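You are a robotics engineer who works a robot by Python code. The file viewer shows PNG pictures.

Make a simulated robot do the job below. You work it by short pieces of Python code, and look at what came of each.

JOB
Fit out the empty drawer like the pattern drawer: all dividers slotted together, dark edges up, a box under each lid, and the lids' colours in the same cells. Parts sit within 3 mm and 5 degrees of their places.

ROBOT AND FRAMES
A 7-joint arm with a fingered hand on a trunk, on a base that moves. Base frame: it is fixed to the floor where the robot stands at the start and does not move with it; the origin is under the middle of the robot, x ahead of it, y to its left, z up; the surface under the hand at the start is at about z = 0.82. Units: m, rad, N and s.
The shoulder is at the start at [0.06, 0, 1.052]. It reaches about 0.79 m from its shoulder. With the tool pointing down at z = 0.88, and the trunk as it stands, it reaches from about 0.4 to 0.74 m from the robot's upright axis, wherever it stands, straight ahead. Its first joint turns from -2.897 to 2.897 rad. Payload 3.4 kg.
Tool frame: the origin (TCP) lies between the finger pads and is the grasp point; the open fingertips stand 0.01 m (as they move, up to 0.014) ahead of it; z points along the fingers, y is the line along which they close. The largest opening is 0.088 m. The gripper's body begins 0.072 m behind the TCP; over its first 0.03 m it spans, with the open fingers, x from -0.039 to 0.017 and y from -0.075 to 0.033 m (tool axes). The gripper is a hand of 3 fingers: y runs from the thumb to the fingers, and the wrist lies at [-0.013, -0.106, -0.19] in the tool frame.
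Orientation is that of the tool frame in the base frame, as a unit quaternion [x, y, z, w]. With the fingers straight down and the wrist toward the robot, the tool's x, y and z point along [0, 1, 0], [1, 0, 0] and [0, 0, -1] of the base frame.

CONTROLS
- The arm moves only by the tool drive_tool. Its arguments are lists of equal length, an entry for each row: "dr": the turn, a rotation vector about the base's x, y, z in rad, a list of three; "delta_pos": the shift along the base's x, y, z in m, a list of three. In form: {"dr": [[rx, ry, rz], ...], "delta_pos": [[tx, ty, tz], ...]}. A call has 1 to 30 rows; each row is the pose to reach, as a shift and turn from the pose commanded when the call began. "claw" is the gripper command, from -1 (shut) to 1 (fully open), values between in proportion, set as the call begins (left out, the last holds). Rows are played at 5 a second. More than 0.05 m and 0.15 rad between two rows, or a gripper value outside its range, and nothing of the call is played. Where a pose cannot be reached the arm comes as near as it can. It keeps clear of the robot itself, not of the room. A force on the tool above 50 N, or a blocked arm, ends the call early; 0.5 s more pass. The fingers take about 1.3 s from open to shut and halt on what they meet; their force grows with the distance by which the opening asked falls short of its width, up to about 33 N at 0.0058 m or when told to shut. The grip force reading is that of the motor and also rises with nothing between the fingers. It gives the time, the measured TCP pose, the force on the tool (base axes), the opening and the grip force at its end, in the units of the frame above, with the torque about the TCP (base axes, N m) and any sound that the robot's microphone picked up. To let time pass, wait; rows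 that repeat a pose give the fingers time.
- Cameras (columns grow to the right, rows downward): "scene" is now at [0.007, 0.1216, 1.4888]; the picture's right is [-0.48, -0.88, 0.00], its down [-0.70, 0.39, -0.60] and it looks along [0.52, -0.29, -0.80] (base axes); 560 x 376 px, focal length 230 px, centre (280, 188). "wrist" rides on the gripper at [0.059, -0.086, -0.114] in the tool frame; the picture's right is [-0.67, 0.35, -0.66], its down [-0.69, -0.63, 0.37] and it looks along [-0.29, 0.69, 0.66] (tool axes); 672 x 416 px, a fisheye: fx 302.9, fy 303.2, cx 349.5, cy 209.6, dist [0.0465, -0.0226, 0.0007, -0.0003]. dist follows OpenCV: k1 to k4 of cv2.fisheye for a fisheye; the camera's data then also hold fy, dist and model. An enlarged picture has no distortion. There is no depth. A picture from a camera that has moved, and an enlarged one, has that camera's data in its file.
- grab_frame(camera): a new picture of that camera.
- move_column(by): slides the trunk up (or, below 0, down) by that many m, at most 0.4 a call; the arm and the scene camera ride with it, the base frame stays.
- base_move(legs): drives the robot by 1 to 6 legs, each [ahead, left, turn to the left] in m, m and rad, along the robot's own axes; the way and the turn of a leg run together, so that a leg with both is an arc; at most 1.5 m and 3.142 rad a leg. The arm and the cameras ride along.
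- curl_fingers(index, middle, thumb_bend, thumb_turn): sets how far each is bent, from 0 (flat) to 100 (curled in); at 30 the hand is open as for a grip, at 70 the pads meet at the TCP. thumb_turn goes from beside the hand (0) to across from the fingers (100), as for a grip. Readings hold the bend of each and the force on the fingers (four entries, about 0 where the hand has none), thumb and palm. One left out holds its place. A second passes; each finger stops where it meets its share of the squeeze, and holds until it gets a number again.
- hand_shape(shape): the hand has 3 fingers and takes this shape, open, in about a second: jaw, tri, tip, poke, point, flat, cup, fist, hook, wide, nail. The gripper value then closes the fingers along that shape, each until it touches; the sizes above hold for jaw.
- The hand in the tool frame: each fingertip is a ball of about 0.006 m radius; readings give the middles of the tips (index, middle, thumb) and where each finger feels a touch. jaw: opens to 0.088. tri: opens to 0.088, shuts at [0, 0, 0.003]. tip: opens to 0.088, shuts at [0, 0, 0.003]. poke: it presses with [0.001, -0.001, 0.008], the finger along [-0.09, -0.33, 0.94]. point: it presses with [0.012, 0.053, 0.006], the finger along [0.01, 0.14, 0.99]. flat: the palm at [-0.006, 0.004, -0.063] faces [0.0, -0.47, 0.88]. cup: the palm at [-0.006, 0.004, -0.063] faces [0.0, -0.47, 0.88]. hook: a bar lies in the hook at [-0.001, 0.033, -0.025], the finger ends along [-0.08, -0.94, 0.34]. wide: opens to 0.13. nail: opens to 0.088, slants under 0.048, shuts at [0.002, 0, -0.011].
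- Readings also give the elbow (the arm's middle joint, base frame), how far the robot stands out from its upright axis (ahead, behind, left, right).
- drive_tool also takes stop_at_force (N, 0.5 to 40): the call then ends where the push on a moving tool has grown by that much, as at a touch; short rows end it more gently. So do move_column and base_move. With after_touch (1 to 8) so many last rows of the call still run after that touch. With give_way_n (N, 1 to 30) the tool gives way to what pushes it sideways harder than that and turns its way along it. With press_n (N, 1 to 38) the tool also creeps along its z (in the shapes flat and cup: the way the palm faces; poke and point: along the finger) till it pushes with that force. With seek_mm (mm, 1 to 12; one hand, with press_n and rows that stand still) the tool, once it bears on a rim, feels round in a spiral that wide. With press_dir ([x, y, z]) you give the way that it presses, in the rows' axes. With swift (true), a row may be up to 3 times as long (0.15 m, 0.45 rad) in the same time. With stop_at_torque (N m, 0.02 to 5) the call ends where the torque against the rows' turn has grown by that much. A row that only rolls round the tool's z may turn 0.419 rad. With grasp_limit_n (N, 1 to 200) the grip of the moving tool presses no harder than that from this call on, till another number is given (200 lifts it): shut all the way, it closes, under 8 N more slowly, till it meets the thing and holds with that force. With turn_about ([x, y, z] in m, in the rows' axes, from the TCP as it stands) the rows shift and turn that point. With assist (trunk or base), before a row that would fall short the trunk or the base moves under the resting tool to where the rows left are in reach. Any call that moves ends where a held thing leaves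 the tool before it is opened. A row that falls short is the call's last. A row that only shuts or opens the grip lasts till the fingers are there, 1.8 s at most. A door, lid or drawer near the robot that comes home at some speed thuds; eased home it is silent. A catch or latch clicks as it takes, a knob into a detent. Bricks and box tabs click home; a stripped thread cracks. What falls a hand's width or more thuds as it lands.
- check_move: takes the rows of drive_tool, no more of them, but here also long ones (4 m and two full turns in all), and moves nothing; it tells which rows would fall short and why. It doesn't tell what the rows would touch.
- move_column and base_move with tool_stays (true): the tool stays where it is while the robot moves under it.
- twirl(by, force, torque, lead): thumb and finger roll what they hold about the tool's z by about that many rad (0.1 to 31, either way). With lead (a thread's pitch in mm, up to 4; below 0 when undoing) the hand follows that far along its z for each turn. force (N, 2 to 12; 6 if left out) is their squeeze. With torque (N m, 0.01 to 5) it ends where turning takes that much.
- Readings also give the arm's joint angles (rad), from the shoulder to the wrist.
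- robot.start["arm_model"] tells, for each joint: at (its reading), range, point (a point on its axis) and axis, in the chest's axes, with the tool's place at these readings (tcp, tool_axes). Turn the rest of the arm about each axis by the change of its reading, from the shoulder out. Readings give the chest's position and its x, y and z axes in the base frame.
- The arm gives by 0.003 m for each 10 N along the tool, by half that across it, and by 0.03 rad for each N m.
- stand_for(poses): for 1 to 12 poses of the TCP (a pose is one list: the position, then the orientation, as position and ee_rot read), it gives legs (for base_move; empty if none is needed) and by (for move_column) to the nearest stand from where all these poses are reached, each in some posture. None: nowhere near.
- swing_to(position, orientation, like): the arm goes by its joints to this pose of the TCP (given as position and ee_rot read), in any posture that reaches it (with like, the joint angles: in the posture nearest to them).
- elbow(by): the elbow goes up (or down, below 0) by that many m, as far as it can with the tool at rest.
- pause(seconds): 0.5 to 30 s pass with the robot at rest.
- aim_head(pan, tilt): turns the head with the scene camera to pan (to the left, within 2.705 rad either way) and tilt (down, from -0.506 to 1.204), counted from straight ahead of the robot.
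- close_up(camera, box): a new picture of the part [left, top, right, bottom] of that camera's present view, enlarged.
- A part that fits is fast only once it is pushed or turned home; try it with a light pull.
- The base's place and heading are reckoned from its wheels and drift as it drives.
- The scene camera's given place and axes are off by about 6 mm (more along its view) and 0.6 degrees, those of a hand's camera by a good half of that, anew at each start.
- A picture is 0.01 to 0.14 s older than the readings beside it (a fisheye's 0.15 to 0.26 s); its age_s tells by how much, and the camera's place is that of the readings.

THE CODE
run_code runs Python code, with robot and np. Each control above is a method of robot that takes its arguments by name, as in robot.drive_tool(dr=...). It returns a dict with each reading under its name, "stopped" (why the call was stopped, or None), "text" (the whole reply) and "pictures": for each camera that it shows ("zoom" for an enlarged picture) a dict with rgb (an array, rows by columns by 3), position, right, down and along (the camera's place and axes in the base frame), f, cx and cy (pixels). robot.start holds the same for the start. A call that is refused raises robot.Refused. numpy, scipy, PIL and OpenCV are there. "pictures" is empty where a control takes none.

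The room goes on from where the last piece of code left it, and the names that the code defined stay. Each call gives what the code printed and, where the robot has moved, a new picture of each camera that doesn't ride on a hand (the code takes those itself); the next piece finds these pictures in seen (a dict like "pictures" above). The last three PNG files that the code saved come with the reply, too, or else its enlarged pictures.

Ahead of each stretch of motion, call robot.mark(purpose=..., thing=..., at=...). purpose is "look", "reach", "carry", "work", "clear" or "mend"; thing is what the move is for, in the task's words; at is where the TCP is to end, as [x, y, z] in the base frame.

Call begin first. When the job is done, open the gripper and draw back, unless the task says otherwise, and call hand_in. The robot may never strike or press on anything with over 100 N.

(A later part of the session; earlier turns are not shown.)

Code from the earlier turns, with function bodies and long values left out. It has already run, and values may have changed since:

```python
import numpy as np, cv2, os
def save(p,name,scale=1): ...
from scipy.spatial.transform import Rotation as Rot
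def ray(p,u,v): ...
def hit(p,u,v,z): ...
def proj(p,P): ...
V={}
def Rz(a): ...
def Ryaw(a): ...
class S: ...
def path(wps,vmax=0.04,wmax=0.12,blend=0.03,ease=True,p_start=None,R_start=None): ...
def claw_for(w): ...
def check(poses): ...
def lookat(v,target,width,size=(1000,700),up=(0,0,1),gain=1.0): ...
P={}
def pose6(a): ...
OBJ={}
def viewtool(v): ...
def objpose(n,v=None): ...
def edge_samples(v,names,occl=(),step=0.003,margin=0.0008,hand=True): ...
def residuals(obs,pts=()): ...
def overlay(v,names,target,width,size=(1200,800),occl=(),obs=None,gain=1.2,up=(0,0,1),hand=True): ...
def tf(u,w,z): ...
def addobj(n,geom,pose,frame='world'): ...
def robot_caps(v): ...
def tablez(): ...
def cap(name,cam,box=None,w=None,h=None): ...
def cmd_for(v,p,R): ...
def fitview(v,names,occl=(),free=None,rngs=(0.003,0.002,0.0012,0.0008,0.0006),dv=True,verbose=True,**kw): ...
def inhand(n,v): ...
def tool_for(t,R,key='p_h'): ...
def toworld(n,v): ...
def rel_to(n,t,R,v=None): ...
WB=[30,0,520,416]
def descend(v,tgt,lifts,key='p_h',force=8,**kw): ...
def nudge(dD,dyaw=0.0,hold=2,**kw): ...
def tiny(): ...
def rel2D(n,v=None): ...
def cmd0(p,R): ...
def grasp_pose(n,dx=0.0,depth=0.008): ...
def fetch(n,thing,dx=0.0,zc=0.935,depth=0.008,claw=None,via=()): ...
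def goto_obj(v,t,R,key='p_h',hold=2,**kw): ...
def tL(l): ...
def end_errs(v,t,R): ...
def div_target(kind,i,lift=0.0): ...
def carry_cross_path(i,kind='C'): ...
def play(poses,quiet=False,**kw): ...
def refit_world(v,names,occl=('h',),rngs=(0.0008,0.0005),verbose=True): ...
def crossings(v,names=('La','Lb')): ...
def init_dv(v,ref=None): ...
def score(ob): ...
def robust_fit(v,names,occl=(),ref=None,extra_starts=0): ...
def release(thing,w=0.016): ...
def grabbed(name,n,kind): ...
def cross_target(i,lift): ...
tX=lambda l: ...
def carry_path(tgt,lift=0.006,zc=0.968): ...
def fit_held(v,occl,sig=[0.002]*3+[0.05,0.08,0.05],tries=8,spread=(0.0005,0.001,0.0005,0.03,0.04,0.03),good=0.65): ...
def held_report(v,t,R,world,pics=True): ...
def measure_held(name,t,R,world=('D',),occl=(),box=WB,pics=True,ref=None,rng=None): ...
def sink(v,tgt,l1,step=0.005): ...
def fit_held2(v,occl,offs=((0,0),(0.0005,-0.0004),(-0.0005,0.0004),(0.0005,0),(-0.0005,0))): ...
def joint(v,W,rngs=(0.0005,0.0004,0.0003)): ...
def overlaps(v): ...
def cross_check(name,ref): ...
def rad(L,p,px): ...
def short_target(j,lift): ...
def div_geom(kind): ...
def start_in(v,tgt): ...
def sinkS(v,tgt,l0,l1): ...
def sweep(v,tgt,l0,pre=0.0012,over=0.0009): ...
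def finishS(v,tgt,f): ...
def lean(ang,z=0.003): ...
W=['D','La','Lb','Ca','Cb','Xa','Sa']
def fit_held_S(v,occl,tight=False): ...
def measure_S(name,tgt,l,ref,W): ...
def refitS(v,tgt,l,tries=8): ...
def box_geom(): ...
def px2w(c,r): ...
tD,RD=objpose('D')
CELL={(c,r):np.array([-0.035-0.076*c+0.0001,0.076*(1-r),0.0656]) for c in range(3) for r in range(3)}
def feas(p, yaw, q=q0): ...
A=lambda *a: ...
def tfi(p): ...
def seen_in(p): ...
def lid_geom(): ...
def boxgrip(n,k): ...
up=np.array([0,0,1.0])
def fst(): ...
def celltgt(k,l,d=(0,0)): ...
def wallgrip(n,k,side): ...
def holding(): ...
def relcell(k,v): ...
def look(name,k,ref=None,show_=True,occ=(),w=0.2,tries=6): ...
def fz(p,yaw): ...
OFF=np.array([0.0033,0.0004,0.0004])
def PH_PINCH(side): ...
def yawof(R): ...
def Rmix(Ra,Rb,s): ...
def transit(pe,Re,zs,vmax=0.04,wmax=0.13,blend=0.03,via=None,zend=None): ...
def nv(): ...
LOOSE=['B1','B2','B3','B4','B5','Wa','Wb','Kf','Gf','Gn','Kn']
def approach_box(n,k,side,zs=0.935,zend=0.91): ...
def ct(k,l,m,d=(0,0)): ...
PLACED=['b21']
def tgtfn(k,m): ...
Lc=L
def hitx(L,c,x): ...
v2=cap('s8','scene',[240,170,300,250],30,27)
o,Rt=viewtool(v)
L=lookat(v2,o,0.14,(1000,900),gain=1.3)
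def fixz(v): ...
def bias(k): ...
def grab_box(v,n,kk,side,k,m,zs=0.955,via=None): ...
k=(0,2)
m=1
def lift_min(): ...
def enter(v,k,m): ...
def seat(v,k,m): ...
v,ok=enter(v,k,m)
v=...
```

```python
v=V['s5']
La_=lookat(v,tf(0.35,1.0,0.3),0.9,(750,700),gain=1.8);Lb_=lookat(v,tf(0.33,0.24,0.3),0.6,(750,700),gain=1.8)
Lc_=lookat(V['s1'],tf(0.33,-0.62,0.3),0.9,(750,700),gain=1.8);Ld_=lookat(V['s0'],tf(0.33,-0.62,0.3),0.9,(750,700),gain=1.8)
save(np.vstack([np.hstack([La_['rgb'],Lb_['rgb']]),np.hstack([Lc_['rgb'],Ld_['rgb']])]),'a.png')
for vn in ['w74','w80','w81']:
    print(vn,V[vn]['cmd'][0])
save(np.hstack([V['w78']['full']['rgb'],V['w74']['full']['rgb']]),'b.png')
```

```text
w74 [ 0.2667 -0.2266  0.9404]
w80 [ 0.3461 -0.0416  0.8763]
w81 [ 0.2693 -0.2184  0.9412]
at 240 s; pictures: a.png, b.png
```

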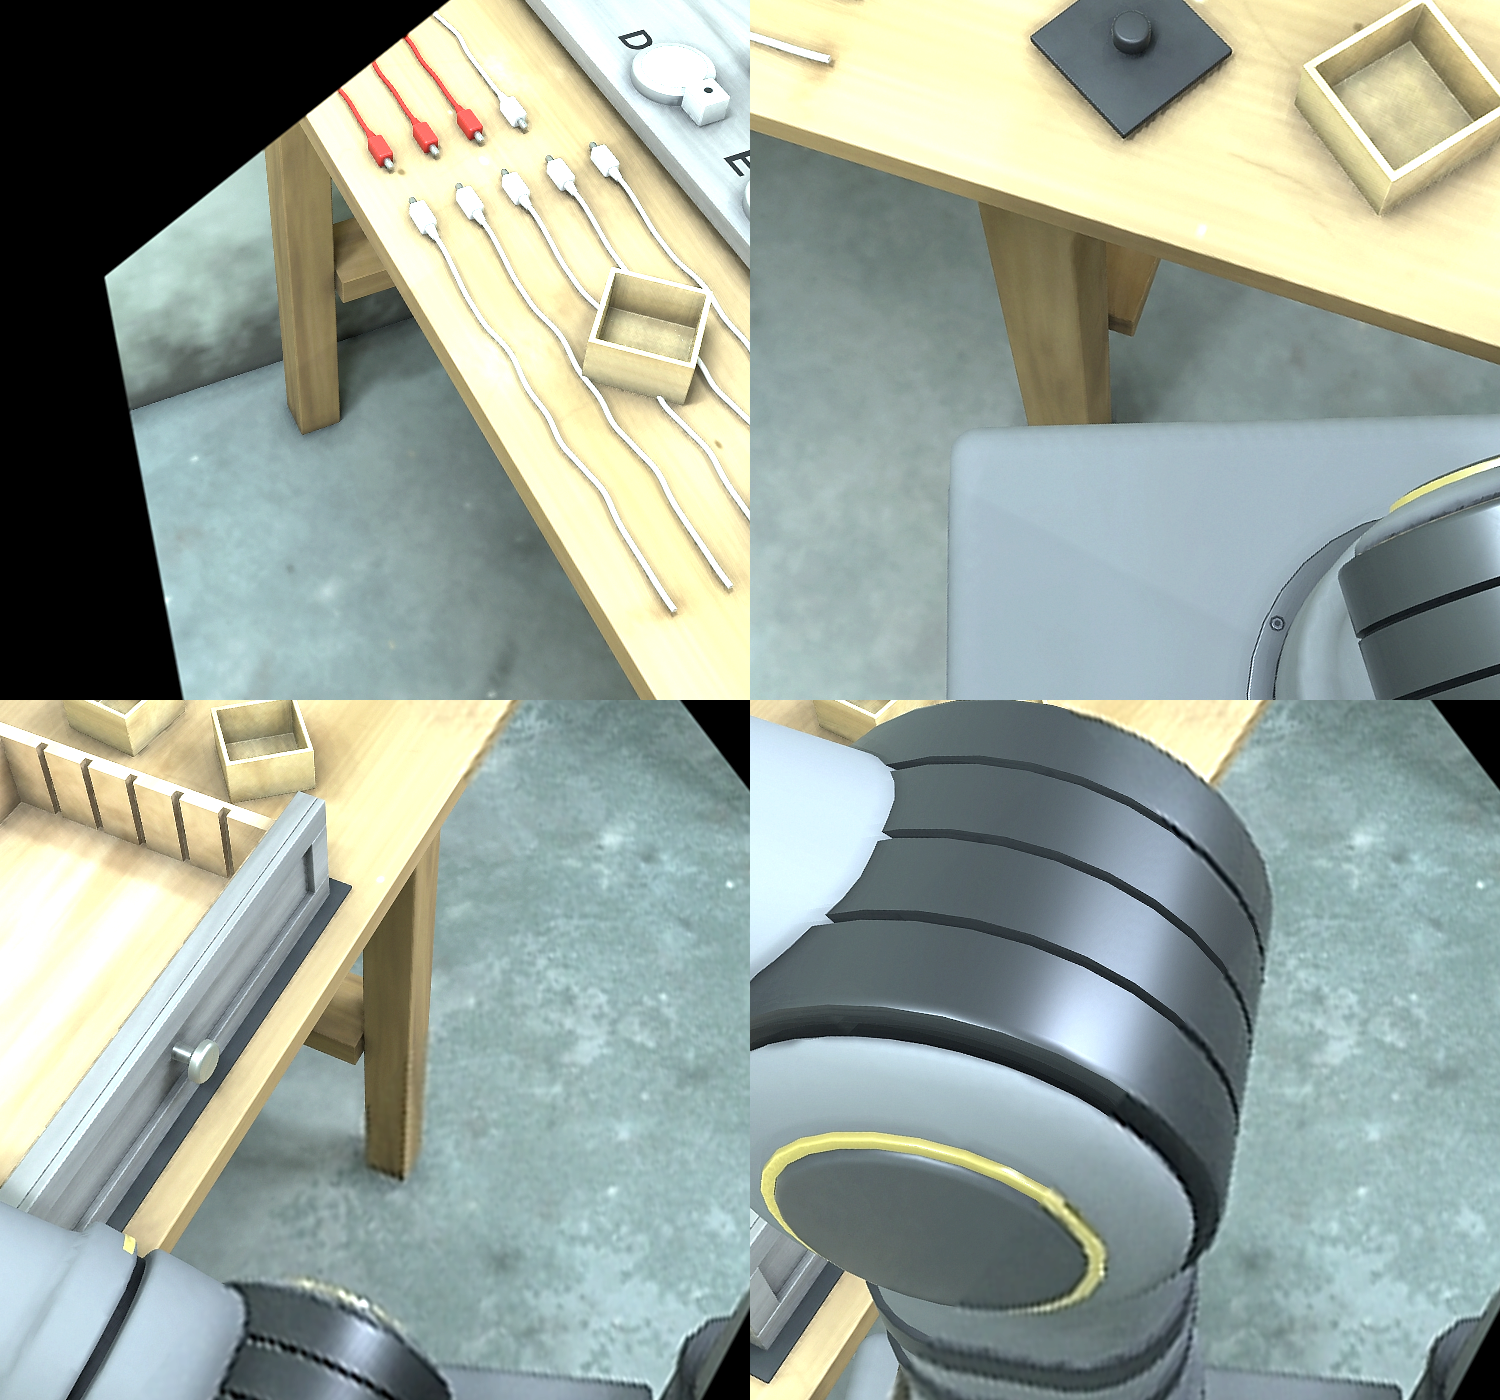

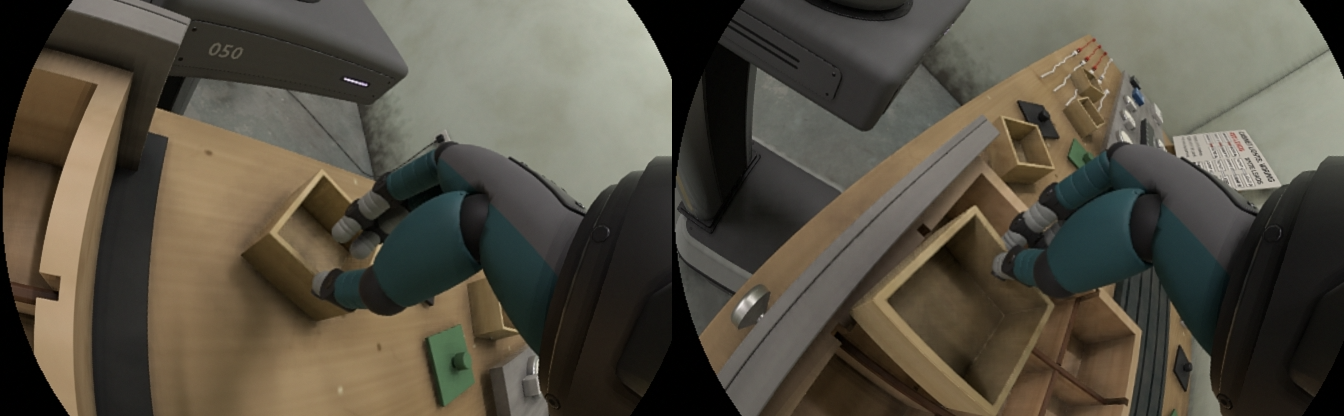

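```python
Lb0=lookat(V['w74'],[0,-0.05,0.2],0.9,(1000,900),gain=2.2)
for z,col in ((0.15,(255,0,0)),(0.25,(0,255,0))):
    Q=np.array([[0.245,0.237,z],[0.245,-0.237,z],[-0.245,-0.237,z],[-0.245,0.237,z]]);cv2.polylines(Lb0['rgb'],[np.round(proj(Lb0,Q)).astype(np.int32)],True,col,1)
save(Lb0,'a.png')
def hitw(L,c,w):
    d=tfi(ray(L,*A(*c)));o=tfi(L['position']);return o+d*(w-o[1])/d[1]
print('left leg foot',[tfi(hit(La_,*A(*c),0.0)).round(3) for c in [(303,434),(339,424),(288,404)]])
print('right leg foot',[tfi(hit(Lc_,*A(*c),0.0)).round(3) for c in [(404,479),(366,466),(420,457)]])
print('left leg front edge',[hitw(La_,c,1.118).round(3) for c in [(303,434),(283,140)]],'bar',[hitw(La_,c,1.10).round(3) for c in [(341,303),(340,283)]])
for w in (0.2,0.22,0.24): print('mid',w,[hitw(Lb_,c,w).round(3) for c in [(325,235),(340,424),(358,245),(361,424)]],[hitw(Lb_,c,w+0.04).round(3) for c in [(229,203),(279,424)]])
```

```text
left leg foot [array([0.291, 1.122, 0.   ]), array([0.345, 1.118, 0.   ]), array([0.29, 1.18, 0.  ])]
right leg foot [array([ 0.288, -0.627,  0.   ]), array([ 0.345, -0.622,  0.   ]), array([ 0.283, -0.669,  0.   ])]
left leg front edge [array([0.29 , 1.118, 0.006]), array([0.292, 1.118, 0.557])] bar [array([0.347, 1.1  , 0.282]), array([0.346, 1.1  , 0.32 ])]
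mid 0.2 [array([0.157, 0.2  , 0.983]), array([0.156, 0.2  , 0.732]), array([0.189, 0.2  , 0.896]), array([0.186, 0.2  , 0.627])] [array([0.164, 0.24 , 0.966]), array([0.164, 0.24 , 0.657])]
mid 0.22 [array([0.203, 0.22 , 0.86 ]), array([0.202, 0.22 , 0.547]), array([0.243, 0.22 , 0.75 ]), array([0.239, 0.22 , 0.415])] [array([0.196, 0.26 , 0.88 ]), array([0.196, 0.26 , 0.52 ])]
mid 0.24 [array([0.249, 0.24 , 0.736]), array([0.248, 0.24 , 0.361]), array([0.298, 0.24 , 0.605]), array([0.293, 0.24 , 0.204])] [array([0.228, 0.28 , 0.794]), array([0.228, 0.28 , 0.383])]
at 240 s; pictures: a.png
```

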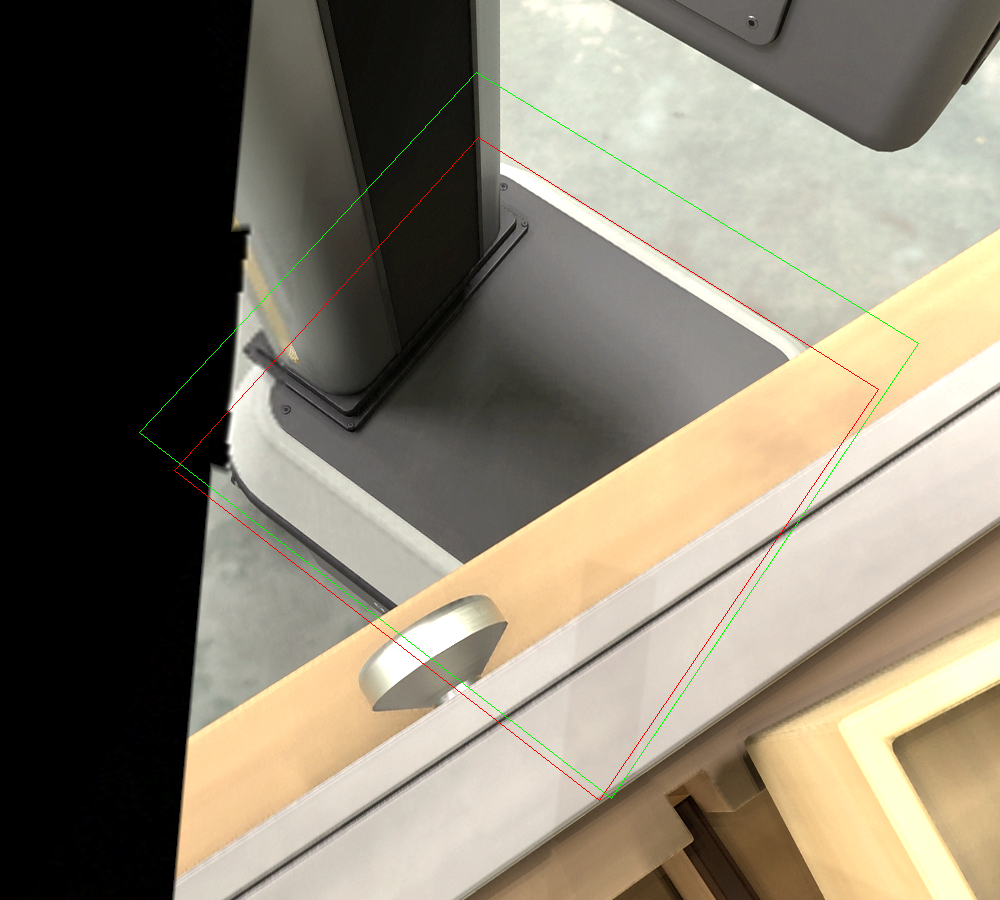

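```python
ROLL=[0.0]
def PH_PINCH(side):
    ry=-0.02+ROLL[0];rx=0.045 if side>0 else 0.07
    M=Rot.from_rotvec([rx,ry,0]).as_matrix();c=np.array([-0.001,-0.0015,0.0028])+Rz(0.03)@M@[0,-side*0.0321,0.0397-0.0055-0.004*abs(ROLL[0])]
    return np.r_[c,0.03,rx,ry]
def wristd(p,R,sh=None):
    sh=np.array(S.last['chest position'])+np.array(S.last['chest axes']).T@[0.0606,0,0] if sh is None else sh
    return np.linalg.norm(p+R@[-0.013,-0.106,-0.19]-sh)
for n,kk,side,rl in [('B3',1,-1,0),('B4',1,-1,0),('B4',1,1,0),('B4',2,-1,0.2),('B4',2,-1,0.25),('B5',0,-1,0.3),('B5',0,-1,0.35),('B5',-1,-1,-0.2),('B5',-1,-1,-0.25)]:
    ROLL[0]=rl;p,R=wallgrip(n,kk,side);print(n,kk,side,rl,p,round(wristd(p,R),4),round(wristd(p+up*0.05,R),4))
ROLL[0]=0
print('ref (short by 12 mm)',wristd(np.array([0.2182,-0.5493,0.9034])+OFF,Ryaw(0.13)),'ok',wristd(np.array([0.2182,-0.5493,0.8584])+OFF,Ryaw(0.13)))
def approach_box(n,k,side,zs=0.935,zend=0.91):
    pg,Rg=cmd0(*wallgrip(n,k,side));ps=transit(pg+up*0.026,Rg,zs,zend=zend)+[(pg+up*0.021,Rg),(pg+up*0.02,Rg)]
    c=check(ps+[(pg,Rg),(pg+up*0.045,Rg)]);print(len(ps),c[:300])
    if not c.startswith('every'): return None
    robot.mark(purpose='reach',thing='box',at=[float(x) for x in pg])
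    r=play(ps+[ps[-1]],claw=claw_for(0.02))
    v=cap(nv(),'wrist',WB);ob=robust_fit(v,[n]);
    oth=[m for m in LOOSE if m!=n and np.linalg.norm(P['p_'+m][:2]-pg[:2])<0.35]
    ob=fitview(v,[n]+oth+['D'],occl=W[1:],free={'p_'+n:[0.001,0.001,0.0002,0.01,0.002,0.002]},rngs=(0.002,0.001,0.0006))
    print('off',viewtool(v)[0]-S.p,inhand(n,v))
    save(overlay(v,[n]+oth+['D'],P['p_'+n][:3]+[0,0,0.03],0.25,(1200,900),obs=ob),'a.png');return v
v=approach_box('B3',1,-1,zs=0.935,zend=0.91)
```

```text
B3 1 -1 0 [0.466  0.1931 0.8585] 0.3672 0.369
B4 1 -1 0 [0.4828 0.3738 0.8585] 0.4459 0.4474
B4 1 1 0 [0.5399 0.4034 0.8585] 0.5125 0.5141
B4 2 -1 0.2 [0.5235 0.3591 0.8575] 0.5605 0.5616
B4 2 -1 0.25 [0.5234 0.359  0.8572] 0.5511 0.5521
B5 0 -1 0.3 [ 0.2718 -0.6345  0.8569] 0.5616 0.5624
B5 0 -1 0.35 [ 0.2719 -0.6344  0.8566] 0.5546 0.5552
B5 -1 -1 -0.2 [ 0.3128 -0.6227  0.8579] 0.554 0.5544
B5 -1 -1 -0.25 [ 0.3127 -0.6227  0.8577] 0.5468 0.547
ref (short by 12 mm) 0.5789191276526996 ok 0.5774198028836236
16 every row is in reach
fingertips at the last pose, as now bent (base frame): [[0.471, 0.209, 0.902], [0.483, 0.201, 0.902], [0.458, 0.179, 0.901]]
time_s 244.6 | position [0.4666, 0.1931, 0.8801] | ee_rot [0.276, 0.96, 0.037, 0.007] | contact_force [-0.7, 0.3, 0.8] | wrist_torque [-0.03, -0.03, -0.01] | opening 0.0203 | grasp_force 0.0 | finger forces [0.0, 0.1, 0.0, 0.0, 0.1, 0.0] | joint angles [0.164, 0.456, 0.438, 2.018, 1.058, 0.375, -1.761] | stopped None
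   start 88 0.227 [-0.0011  0.0025 -0.0005  0.0013  0.0009  0.0016]
w84 (485, 0.4600775644429472, 0.9567010309278351) {'B3': 141, 'B4': 211, 'Gn': 49, 'Kn': 84}
p_B3       [ 0.4837  0.218   0.8213 -0.5891 -0.0005  0.002 ] +- [0.0001 0.0001 0.0001 0.0021 0.0016 0.0017]
dv_w84     [ 0.0029  0.0007 -0.0006  0.0008  0.0002  0.0008] +- [0.0006 0.0013 0.0003 0.0002 0.0001 0.0002]
off [0.0036 0.0009 0.0012] [-0.0024  0.0253  0.0602  1.5996 -0.014  -0.0767]
at 245 s; pictures: scene, a.png
```

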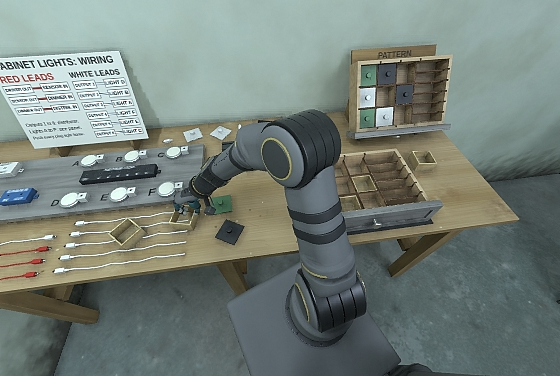

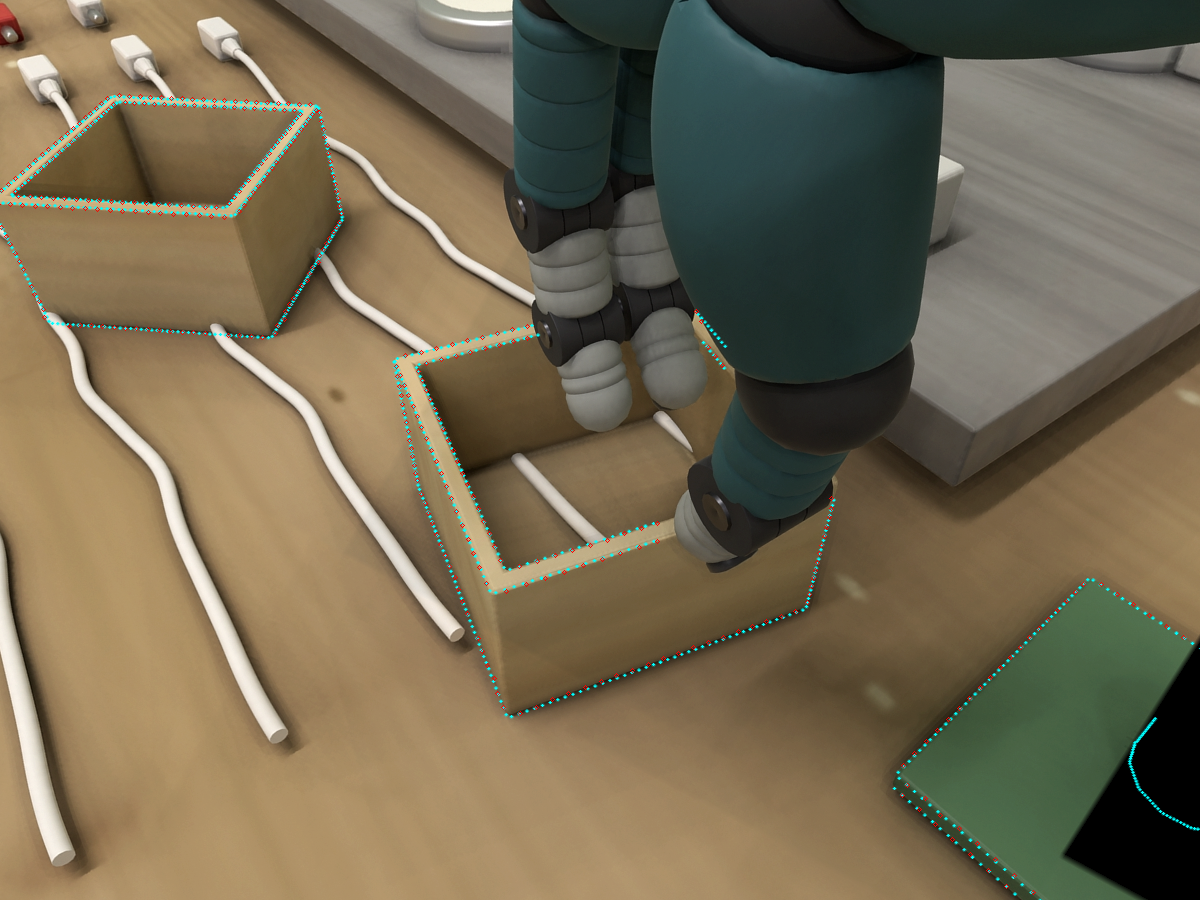

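```python
def pinch_box(v,n,kk,side,k,m):
    t,R=objpose(n);P['p_h'][:]=PH_PINCH(side);OBJ['h']['geom']=box_geom
    pg,Rg=cmd_for(v,*tool_for(t,Ryaw(P['p_'+n][3]+kk*np.pi/2)));print('corr',pg-S.p)
    ps=path([(pg+up*0.01,Rg),(pg,Rg)],vmax=0.009,blend=0.002,ease=False)
    r=play(ps+[ps[-1]],quiet=True)
    r=play([(S.p,S.R)],claw=-1,quiet=True);fst()
    if not holding(): print('NOT HOLDING');return None
    robot.mark(purpose='carry',thing='box',at=[float(x) for x in tool_for(*ct(k,0.018,m))[0]])
    r=play([(S.p+up*0.006,S.R),(S.p+up*0.018,S.R)],quiet=True)
    v=cap(nv(),'wrist',WB);ob=fit_held(v,[],sig=[0.002]*3+[0.1,0.05,0.05],tries=6,good=0.55,spread=(0.002,0.001,0.0005,0.06,0.02,0.02))
    if score(ob)<40: P['p_h'][:]=PH_PINCH(side);print('nominal')
    o,Rt=viewtool(v);save(overlay(v,['h'],o+Rt@P['p_h'][:3],0.25,(1000,800),obs=ob),'a.png');LOOSE.remove(n);return v
def carry_box(k,m,zs=0.955,via=None,lift=0.0656+0.007):
    ph,Rh=cmd0(*tool_for(*ct(k,lift,m,bias(k))))
    ps=transit(ph,Rh,zs,vmax=0.035,wmax=0.11,blend=0.025,via=via)
    c=check(ps)
    if not c.startswith('every'): print(c);return None
    r=play(ps+[ps[-1]]*3);fst()
    if not holding(): print('LOST');return None
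    return look(nv(),k,occ=PLACED)
k=(0,0);m=1
v=pinch_box(v,'B3',1,-1,k,m)
```

```text
corr [-0.0005 -0.0006 -0.0209]
{'touch': [[0.0054, 0.0012, 0.003], [-0.0107, 0.0024, 0.0031], [-0.0011, -0.002, 0.0027]], 'finger forces': [20.4, 11.2, 0.0, 0.1, 31.7, 0.1], 'opening': 0.0, 'grasp_force': 32.8, 'mean force': [-0.01, 0.05, 0.21], 'fingertips': [[0.0051, 0.0036, 0.0027], [-0.0111, 0.0048, 0.0023], [-0.0012, -0.005, 0.0017]]}
held 1 90 119 0.172 [-0.0043  0.0288  0.0403 -0.0033  0.0916 -0.0574]
at 248 s; pictures: scene, a.png
```

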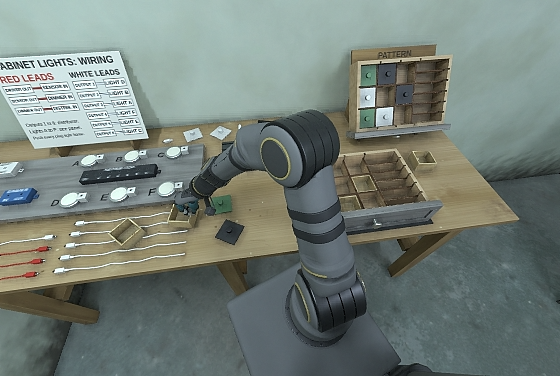

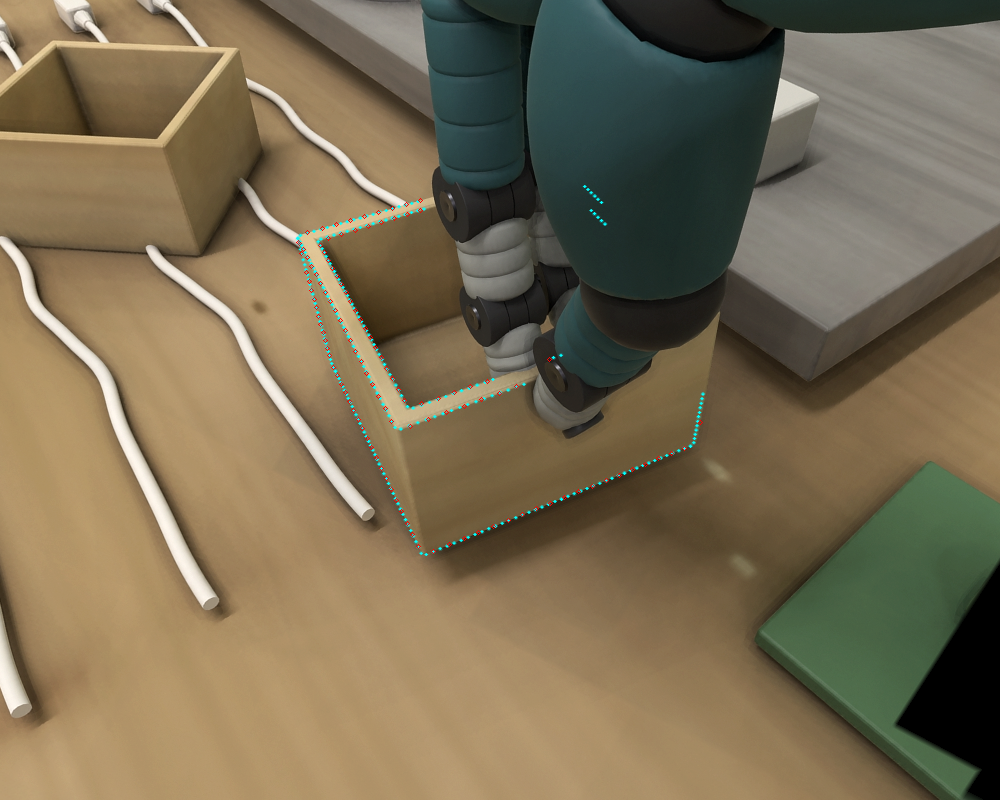

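```python
v=carry_box(k,m,zs=0.957)
```

```text
time_s 252.9 | position [0.4113, -0.269, 0.9425] | ee_rot [0.179, 0.982, 0.051, -0.015] | contact_force [0.6, 0.1, -0.6] | wrist_torque [-0.03, -0.03, -0.01] | opening 0.0 | grasp_force 33.2 | finger forces [19.9, 11.4, 0.0, 0.0, 31.3, 0.1] | joint angles [0.848, 0.805, -0.042, 1.157, 0.632, 1.634, -2.187] | stopped None
{'touch': [[0.0048, 0.0019, 0.0034], [-0.0092, 0.0023, 0.0027], [0.0006, -0.0025, 0.0017]], 'finger forces': [19.9, 11.4, 0.0, 0.0, 31.3, 0.1], 'opening': 0.0, 'grasp_force': 33.2, 'mean force': [0.12, -0.28, -0.39], 'fingertips': [[0.0051, 0.0036, 0.0027], [-0.0091, 0.0046, 0.0034], [0.0005, -0.0047, 0.003]]}
held 1 77 118 0.287 [-0.0042  0.0286  0.0407 -0.0101  0.1038 -0.0569]
   start 577 0.466 [-0.0011 -0.0015 -0.0007 -0.0011  0.0001 -0.0001]
   start 574 0.469 [-0.0012 -0.0014 -0.0007 -0.0011  0.0001 -0.0001]
   start 576 0.467 [-0.0012 -0.0014 -0.0007 -0.0011  0.0001 -0.0001]
rel (mm, rad) [ -1.7959  -2.0805 -71.7766  -0.0106  -0.0089  -0.0008] off [ 0.0023  0.0005 -0.0001] n 120 0.27 1204 0.47
at 253 s; pictures: scene, a.png
```

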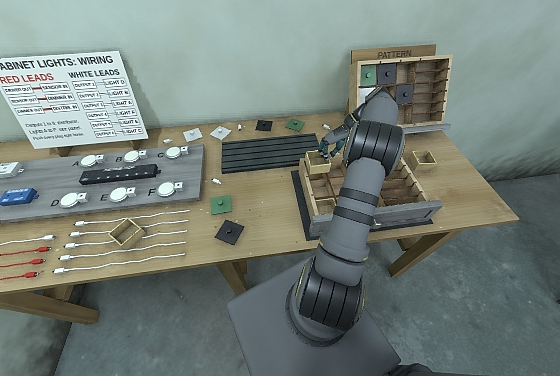

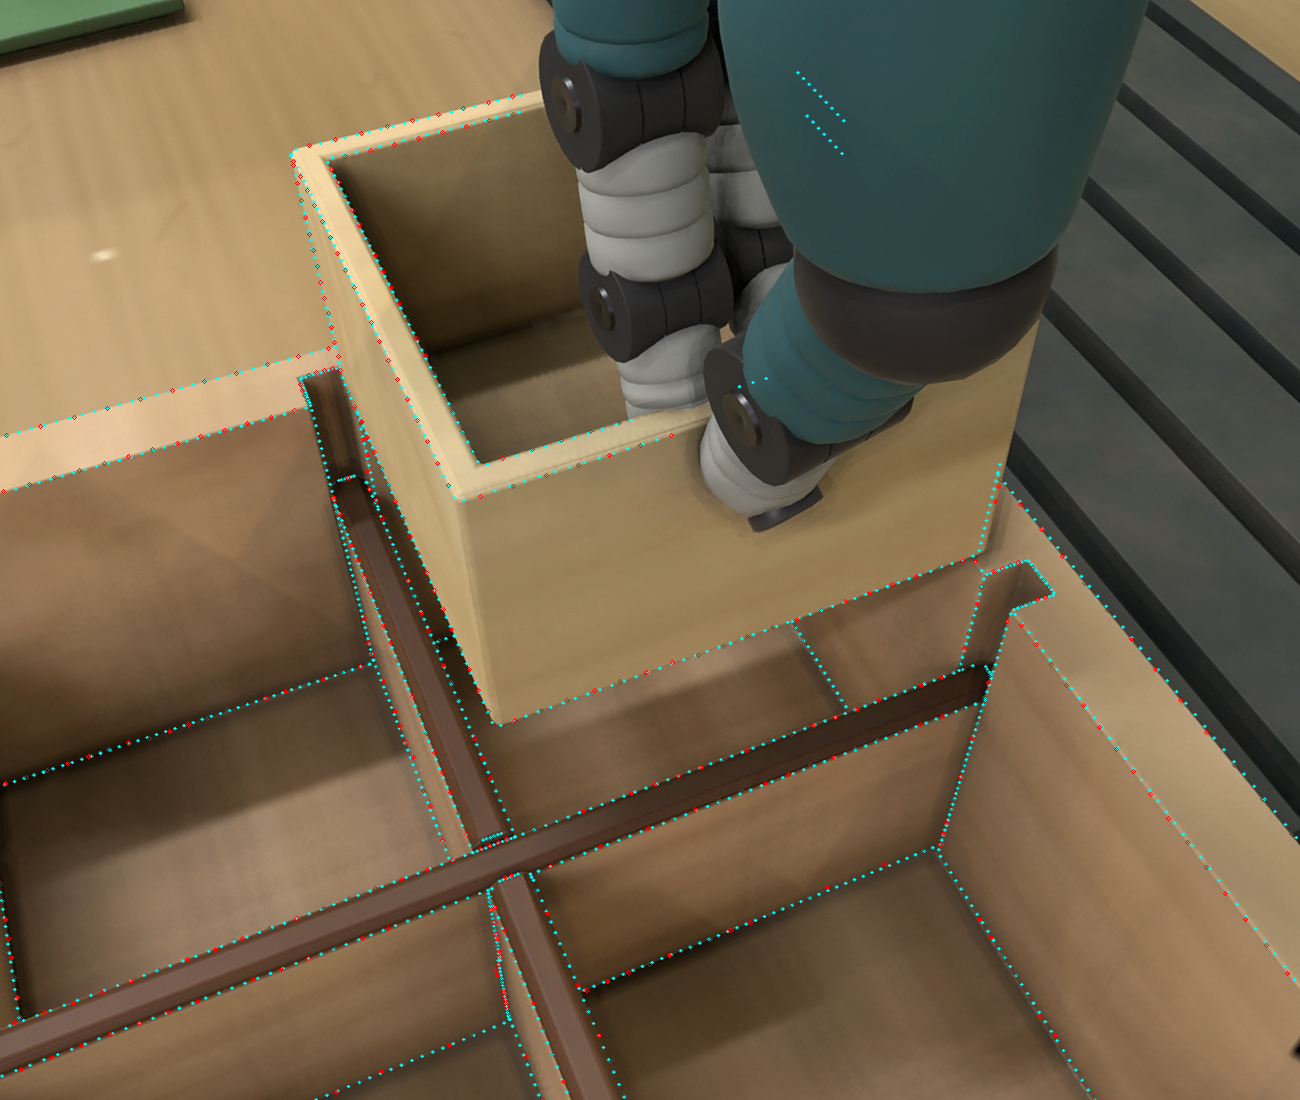

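```python
v,ok=enter(v,k,m);print(ok)
if ok: v=seat(v,k,m)
```

```text
time_s 255.3 | position [0.4146, -0.2685, 0.9092] | ee_rot [0.179, 0.982, 0.058, -0.022] | contact_force [0.2, 0.1, -0.1] | wrist_torque [0.02, 0.0, -0.01] | opening 0.0 | grasp_force 33.5 | finger forces [19.6, 12.1, 0.0, 0.0, 31.7, 0.0] | joint angles [0.848, 0.88, -0.033, 1.147, 0.632, 1.593, -2.208] | stopped None
held 5 61 99 0.291 [-0.0044  0.0275  0.039  -0.0028  0.1545 -0.0762]
   start 473 0.444 [ 0.0006 -0.0019 -0.0007 -0.0013 -0.0006 -0.0008]
   start 473 0.448 [ 0.0006 -0.0019 -0.0007 -0.0013 -0.0006 -0.0008]
   start 473 0.447 [ 0.0006 -0.0019 -0.0007 -0.0013 -0.0006 -0.0008]
rel (mm, rad) [ -0.5291  -0.0148 -40.1768  -0.0113  -0.0481   0.0059] off [0.0024 0.0012 0.0003] n 100 0.28 975 0.44
False
at 255 s; pictures: scene, a.png
```

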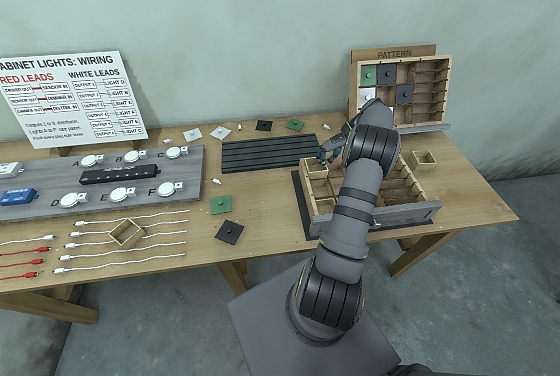

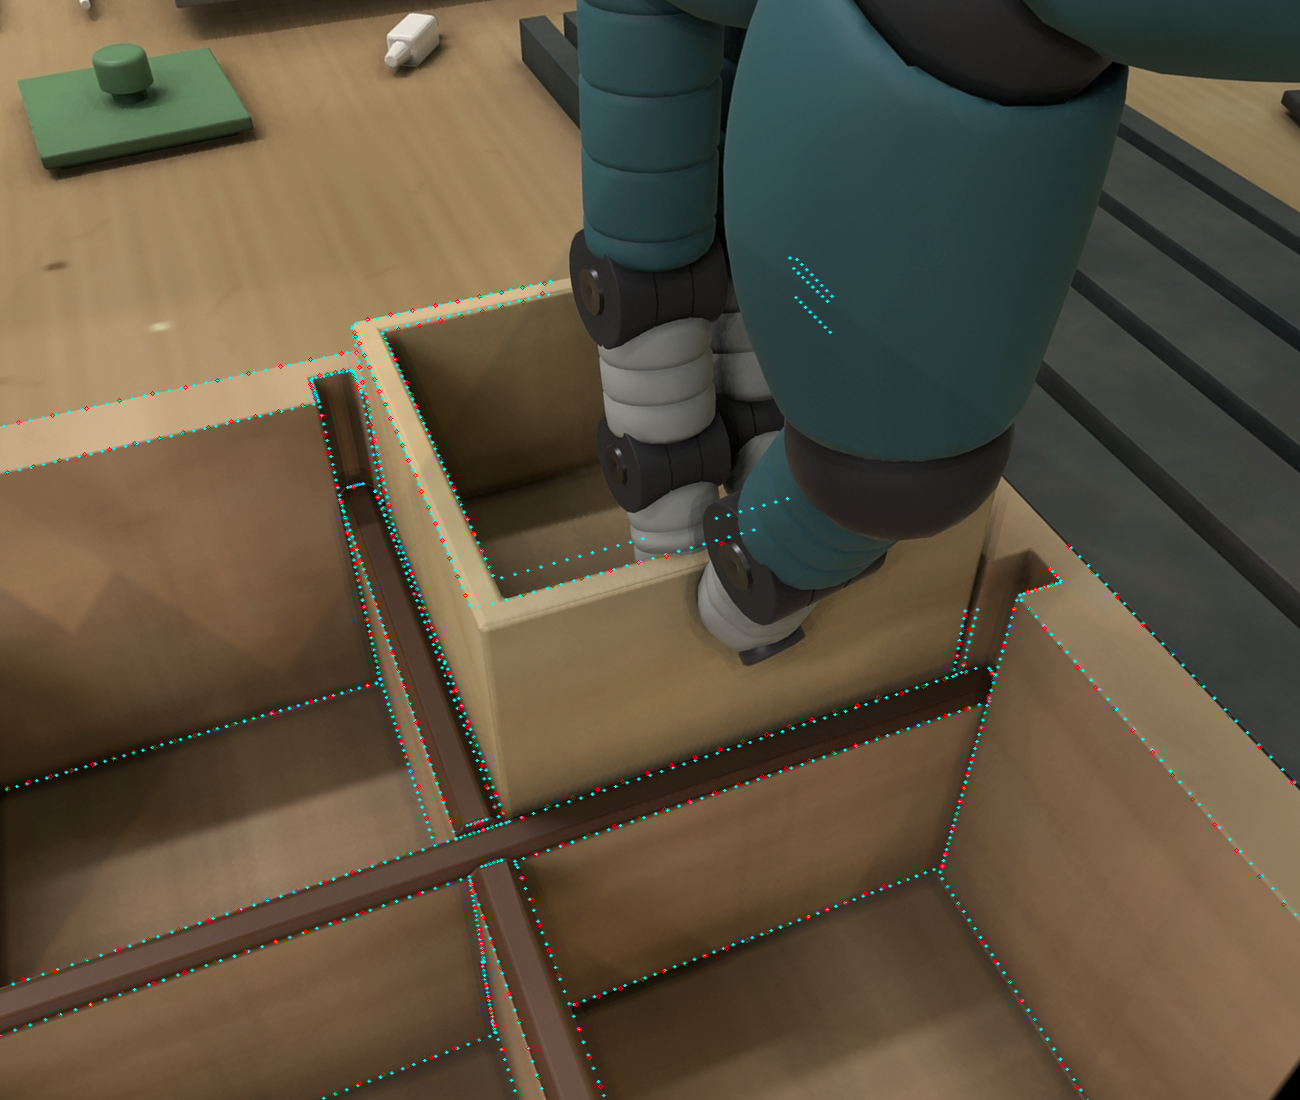

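```python
P['p_h'][:]=[-0.0042,0.0286,0.0407,-0.0101,0.1038,-0.0569]
o1=fitview(v,['h'],occl=W+PLACED,free={'p_h':[0.001]*3+[0.02]*3},dv=False,rngs=(0.0007,0.0005,0.0005),thr=2.5)
a=relcell(k,v);print(a)
save(overlay(v,['h'],celltgt(k,0.06)[0],0.16,(1000,900),obs=o1,occl=W),'a.png')
def look(name,k,ref=None,show_=True,occ=(),w=0.2,tries=6):
    v=cap(name,'wrist',WB);P['dv_'+name][:]=init_dv(v,ref)
    p0=P['p_h'].copy()
    o1=fitview(v,['h'],occl=W+list(occ),free={'p_h':[0.001]*3+[0.02]*3},dv=False,rngs=(0.001,0.0007,0.0005),verbose=False,thr=2.5)
    if ref is None or np.median(np.abs(residuals(o1)))>0.4:
        P['p_h'][:]=p0;o1=fit_held(v,W+list(occ),sig=[0.002]*3+[0.05,0.05,0.05],tries=tries,good=0.6)
    o2=robust_fit(v,W,occl=['h']+list(occ),ref=ref)
    o1=fitview(v,['h'],occl=W+list(occ),free={'p_h':[0.001]*3+[0.02]*3},dv=False,rngs=(0.0007,0.0005),verbose=False,thr=2.5)
    print('held',P['p_h']);print('rel (mm, rad)',relcell(k,v),'off',viewtool(v)[0]-S.p,'n',len(residuals(o1)),np.median(np.abs(residuals(o1))).round(2),len(residuals(o2)),np.median(np.abs(residuals(o2))).round(2))
    if show_: save(overlay(v,['h']+W,celltgt(k,0.05)[0],w,(1300,1100),obs=o1+o2,occl=occ),'a.png')
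    return v
if abs(a[2]+38)<1.5 and np.abs(a[3:5]).max()<0.025: v=seat(v,k,m)
```

```text
w87 (105, 0.29335920772912855, 0.9523809523809523) {'h': 105}
p_h        [-0.0042  0.0277  0.0399 -0.0115  0.1074 -0.0651] +- [0.0001 0.0003 0.0003 0.0022 0.0028 0.0025]
[ -0.1546  -0.2735 -39.2387  -0.0013  -0.0004  -0.0018]
lift 0.019217684374227998 [0.0048 0.0064 0.0063]
time_s 256.7 | position [0.415, -0.2701, 0.8893] | ee_rot [0.179, 0.982, 0.058, -0.022] | contact_force [-0.7, 0.9, 0.0] | wrist_torque [-0.03, -0.01, 0.0] | opening 0.0 | grasp_force 33.0 | finger forces [19.7, 12.1, 0.0, 0.0, 31.6, 0.0] | joint angles [0.85, 0.916, -0.031, 1.148, 0.63, 1.562, -2.229] | stopped None
2, 1.0]]
head pan, tilt: [-0.501, 0.932]
   start 494 0.41 [-0.0002 -0.0014 -0.0015 -0.0016  0.0009 -0.0014]
   start 494 0.411 [-0.0002 -0.0014 -0.0015 -0.0016  0.0009 -0.0014]
   start 494 0.411 [-0.0002 -0.0014 -0.0015 -0.0016  0.0009 -0.0014]
w88 (70, 0.3941845148280021, 0.7714285714285715) {'b00': 70}
p_b00      [-0.0355  0.0758  0.0658 -0.0031 -0.0003  0.0184] +- [0.0007 0.0004 0.0005 0.004  0.0073 0.0054]
[-0.6486 -0.2053  0.2125]
at 259 s; pictures: scene, a.png, b.png
```

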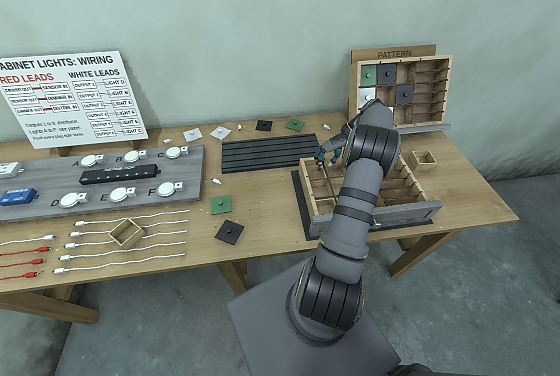

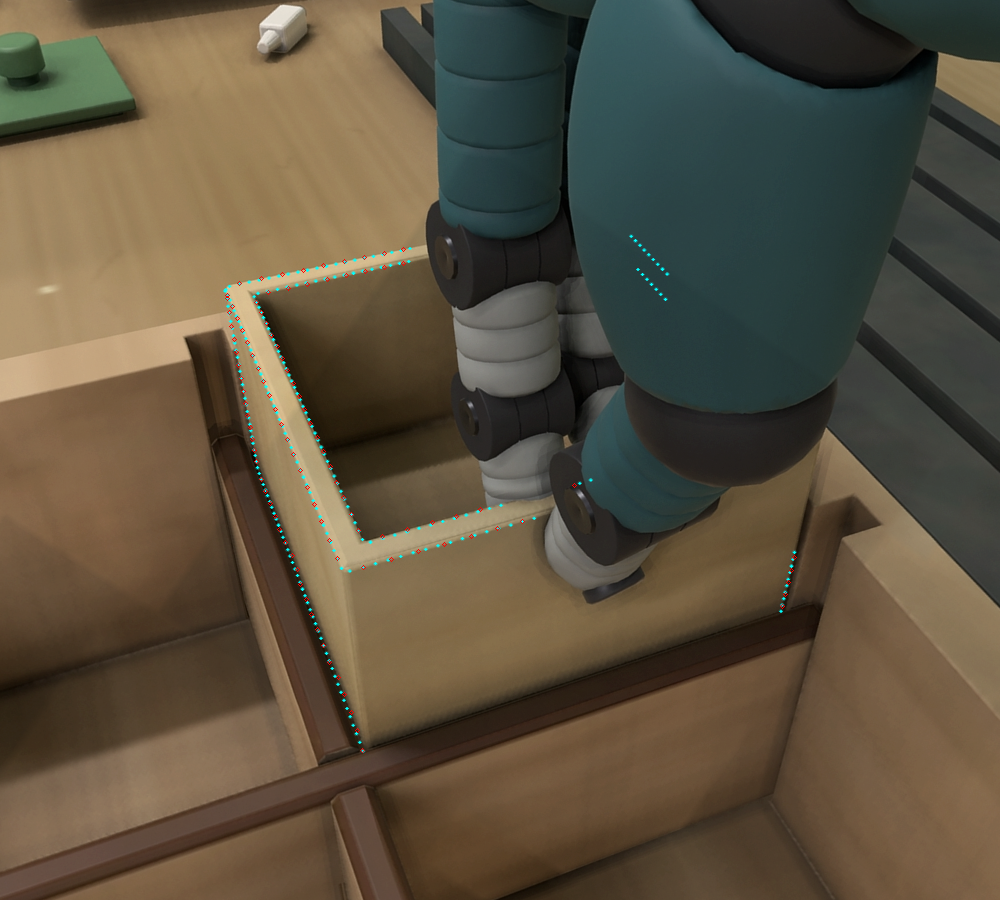

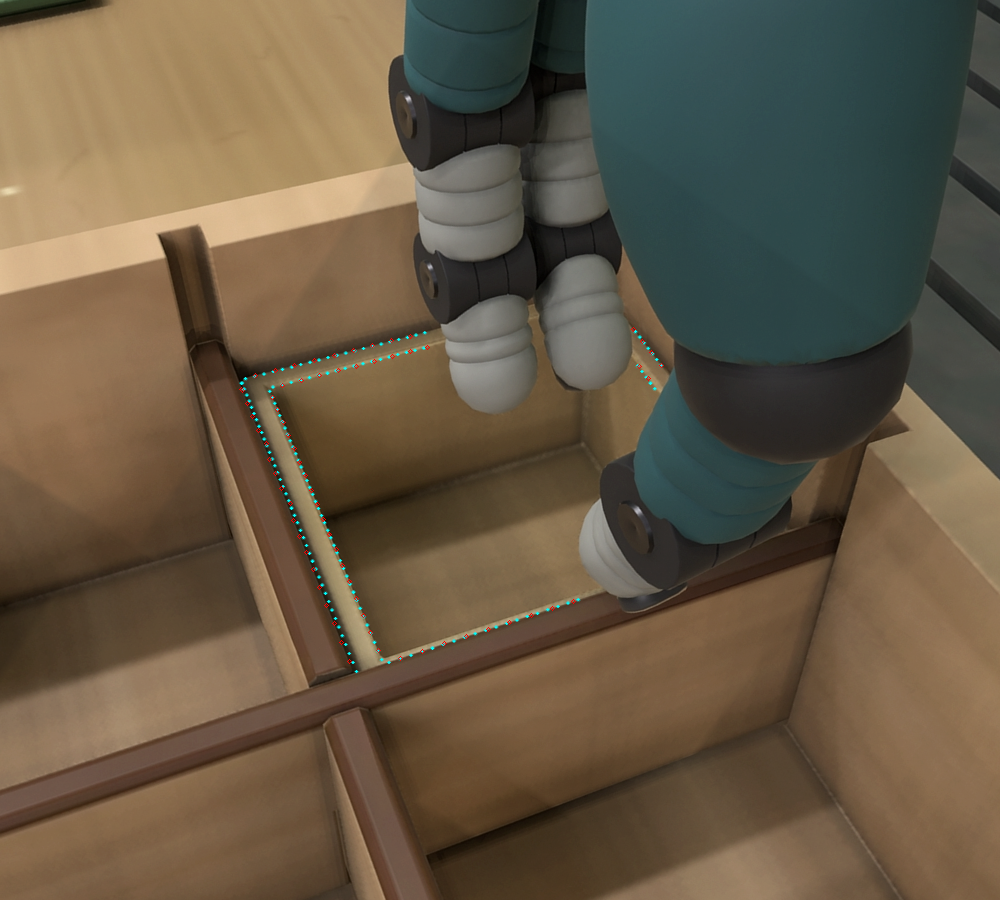

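```python
ROLL[0]=0.2
v=approach_box('B4',2,-1,zs=0.93,zend=0.905)
```

```text
21 every row is in reach
fingertips at the last pose, as now bent (base frame): [[0.512, 0.371, 0.899], [0.524, 0.377, 0.903], [0.532, 0.344, 0.899]]
time_s 264.7 | position [0.5243, 0.3598, 0.8777] | ee_rot [-0.248, 0.964, 0.055, 0.081] | contact_force [-0.3, 0.0, -0.2] | wrist_torque [-0.02, -0.02, 0.0] | opening 0.0188 | grasp_force 0.0 | finger forces [0.0, 0.0, 0.1, 0.1, 0.0, 0.0] | joint angles [-0.326, 1.175, 0.325, 0.737, 0.464, 1.168, -1.868] | stopped None
   start 60 0.566 [-0.0046  0.0015  0.0005 -0.0005  0.0003  0.0012]
   start 60 0.547 [-0.0044  0.0013  0.0005 -0.0006  0.0003  0.0011]
   start 60 0.548 [-0.0044  0.0013  0.0005 -0.0006  0.0003  0.0011]
w89 (135, 0.5809691814066602, 0.9925925925925926) {'B4': 135}
p_B4       [ 0.5108  0.3871  0.8214 -1.093   0.0015  0.0015] +- [0.0009 0.0009 0.0002 0.0035 0.0018 0.0018]
dv_w89     [-0.0042  0.0016  0.0002 -0.0005  0.0001  0.0011] +- [0.0021 0.0022 0.0028 0.001  0.0009 0.0004]
off [0.0034 0.0005 0.001 ] [ 0.008   0.0269  0.0581 -3.1086 -0.0688 -0.1759]
at 265 s; pictures: scene, a.png
```

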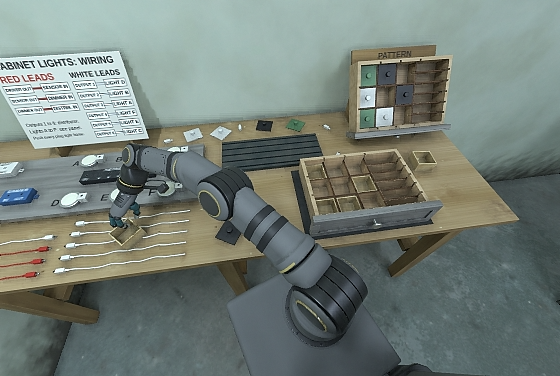

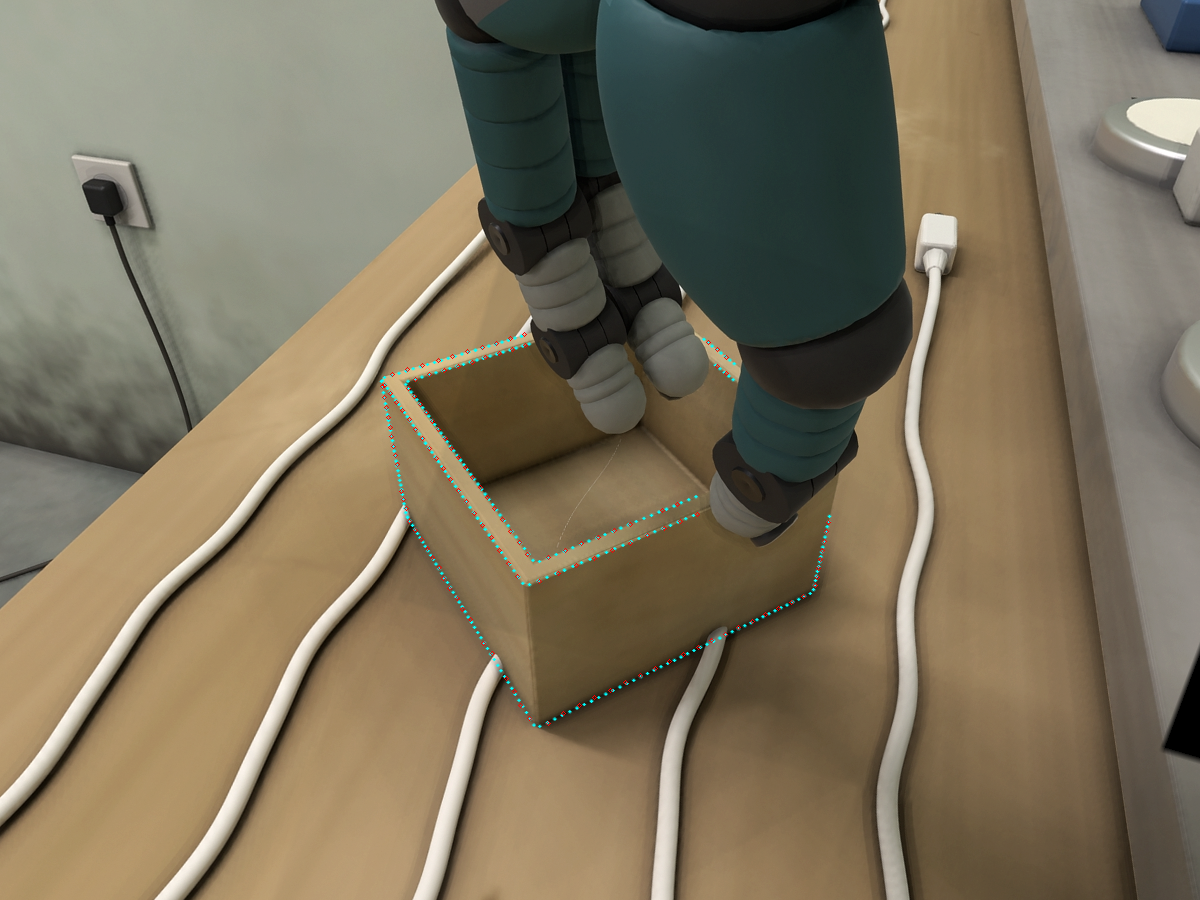

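```python
P['dv_'+v['name']][:]=init_dv(v)
ob=fitview(v,['B4'],free={'p_B4':[0.002,0.002,0.002,0.02,0.03,0.03]},dv=False,rngs=(0.0015,0.001,0.0006))
sv=cap('s9','scene',[290,130,460,250],43,40)
save(overlay(sv,W+PLACED,celltgt((1,1),0.05)[0]+RD@[-0.05,0,0],0.46,(1400,1000),hand=False),'b.png')
k=(0,1);m=1
v=pinch_box(v,'B4',2,-1,k,m)
```

```text
w89 (132, 0.37385246477948564, 0.9924242424242424) {'B4': 132}
p_B4       [ 0.5108  0.3873  0.8207 -1.09    0.0049  0.0078] +- [0.0001 0.0002 0.0002 0.0022 0.0023 0.0023]
corr [ 0.0002  0.0002 -0.0207]
{'touch': [[0.005, 0.0007, 0.0039], [-0.0084, 0.0021, 0.0026], [-0.0004, -0.0026, 0.0021]], 'finger forces': [21.6, 10.1, 0.0, 0.1, 31.4, 0.1], 'opening': 0.0002, 'grasp_force': 32.8, 'mean force': [-0.42, 0.04, -0.01], 'fingertips': [[0.0045, 0.0037, 0.0043], [-0.0097, 0.0047, 0.0035], [0.0002, -0.005, 0.0029]]}
held 5 66 131 0.431 [ 0.0064  0.0261  0.04   -0.0635  0.1442  0.1622]
at 268 s; pictures: scene, b.png, a.png
```

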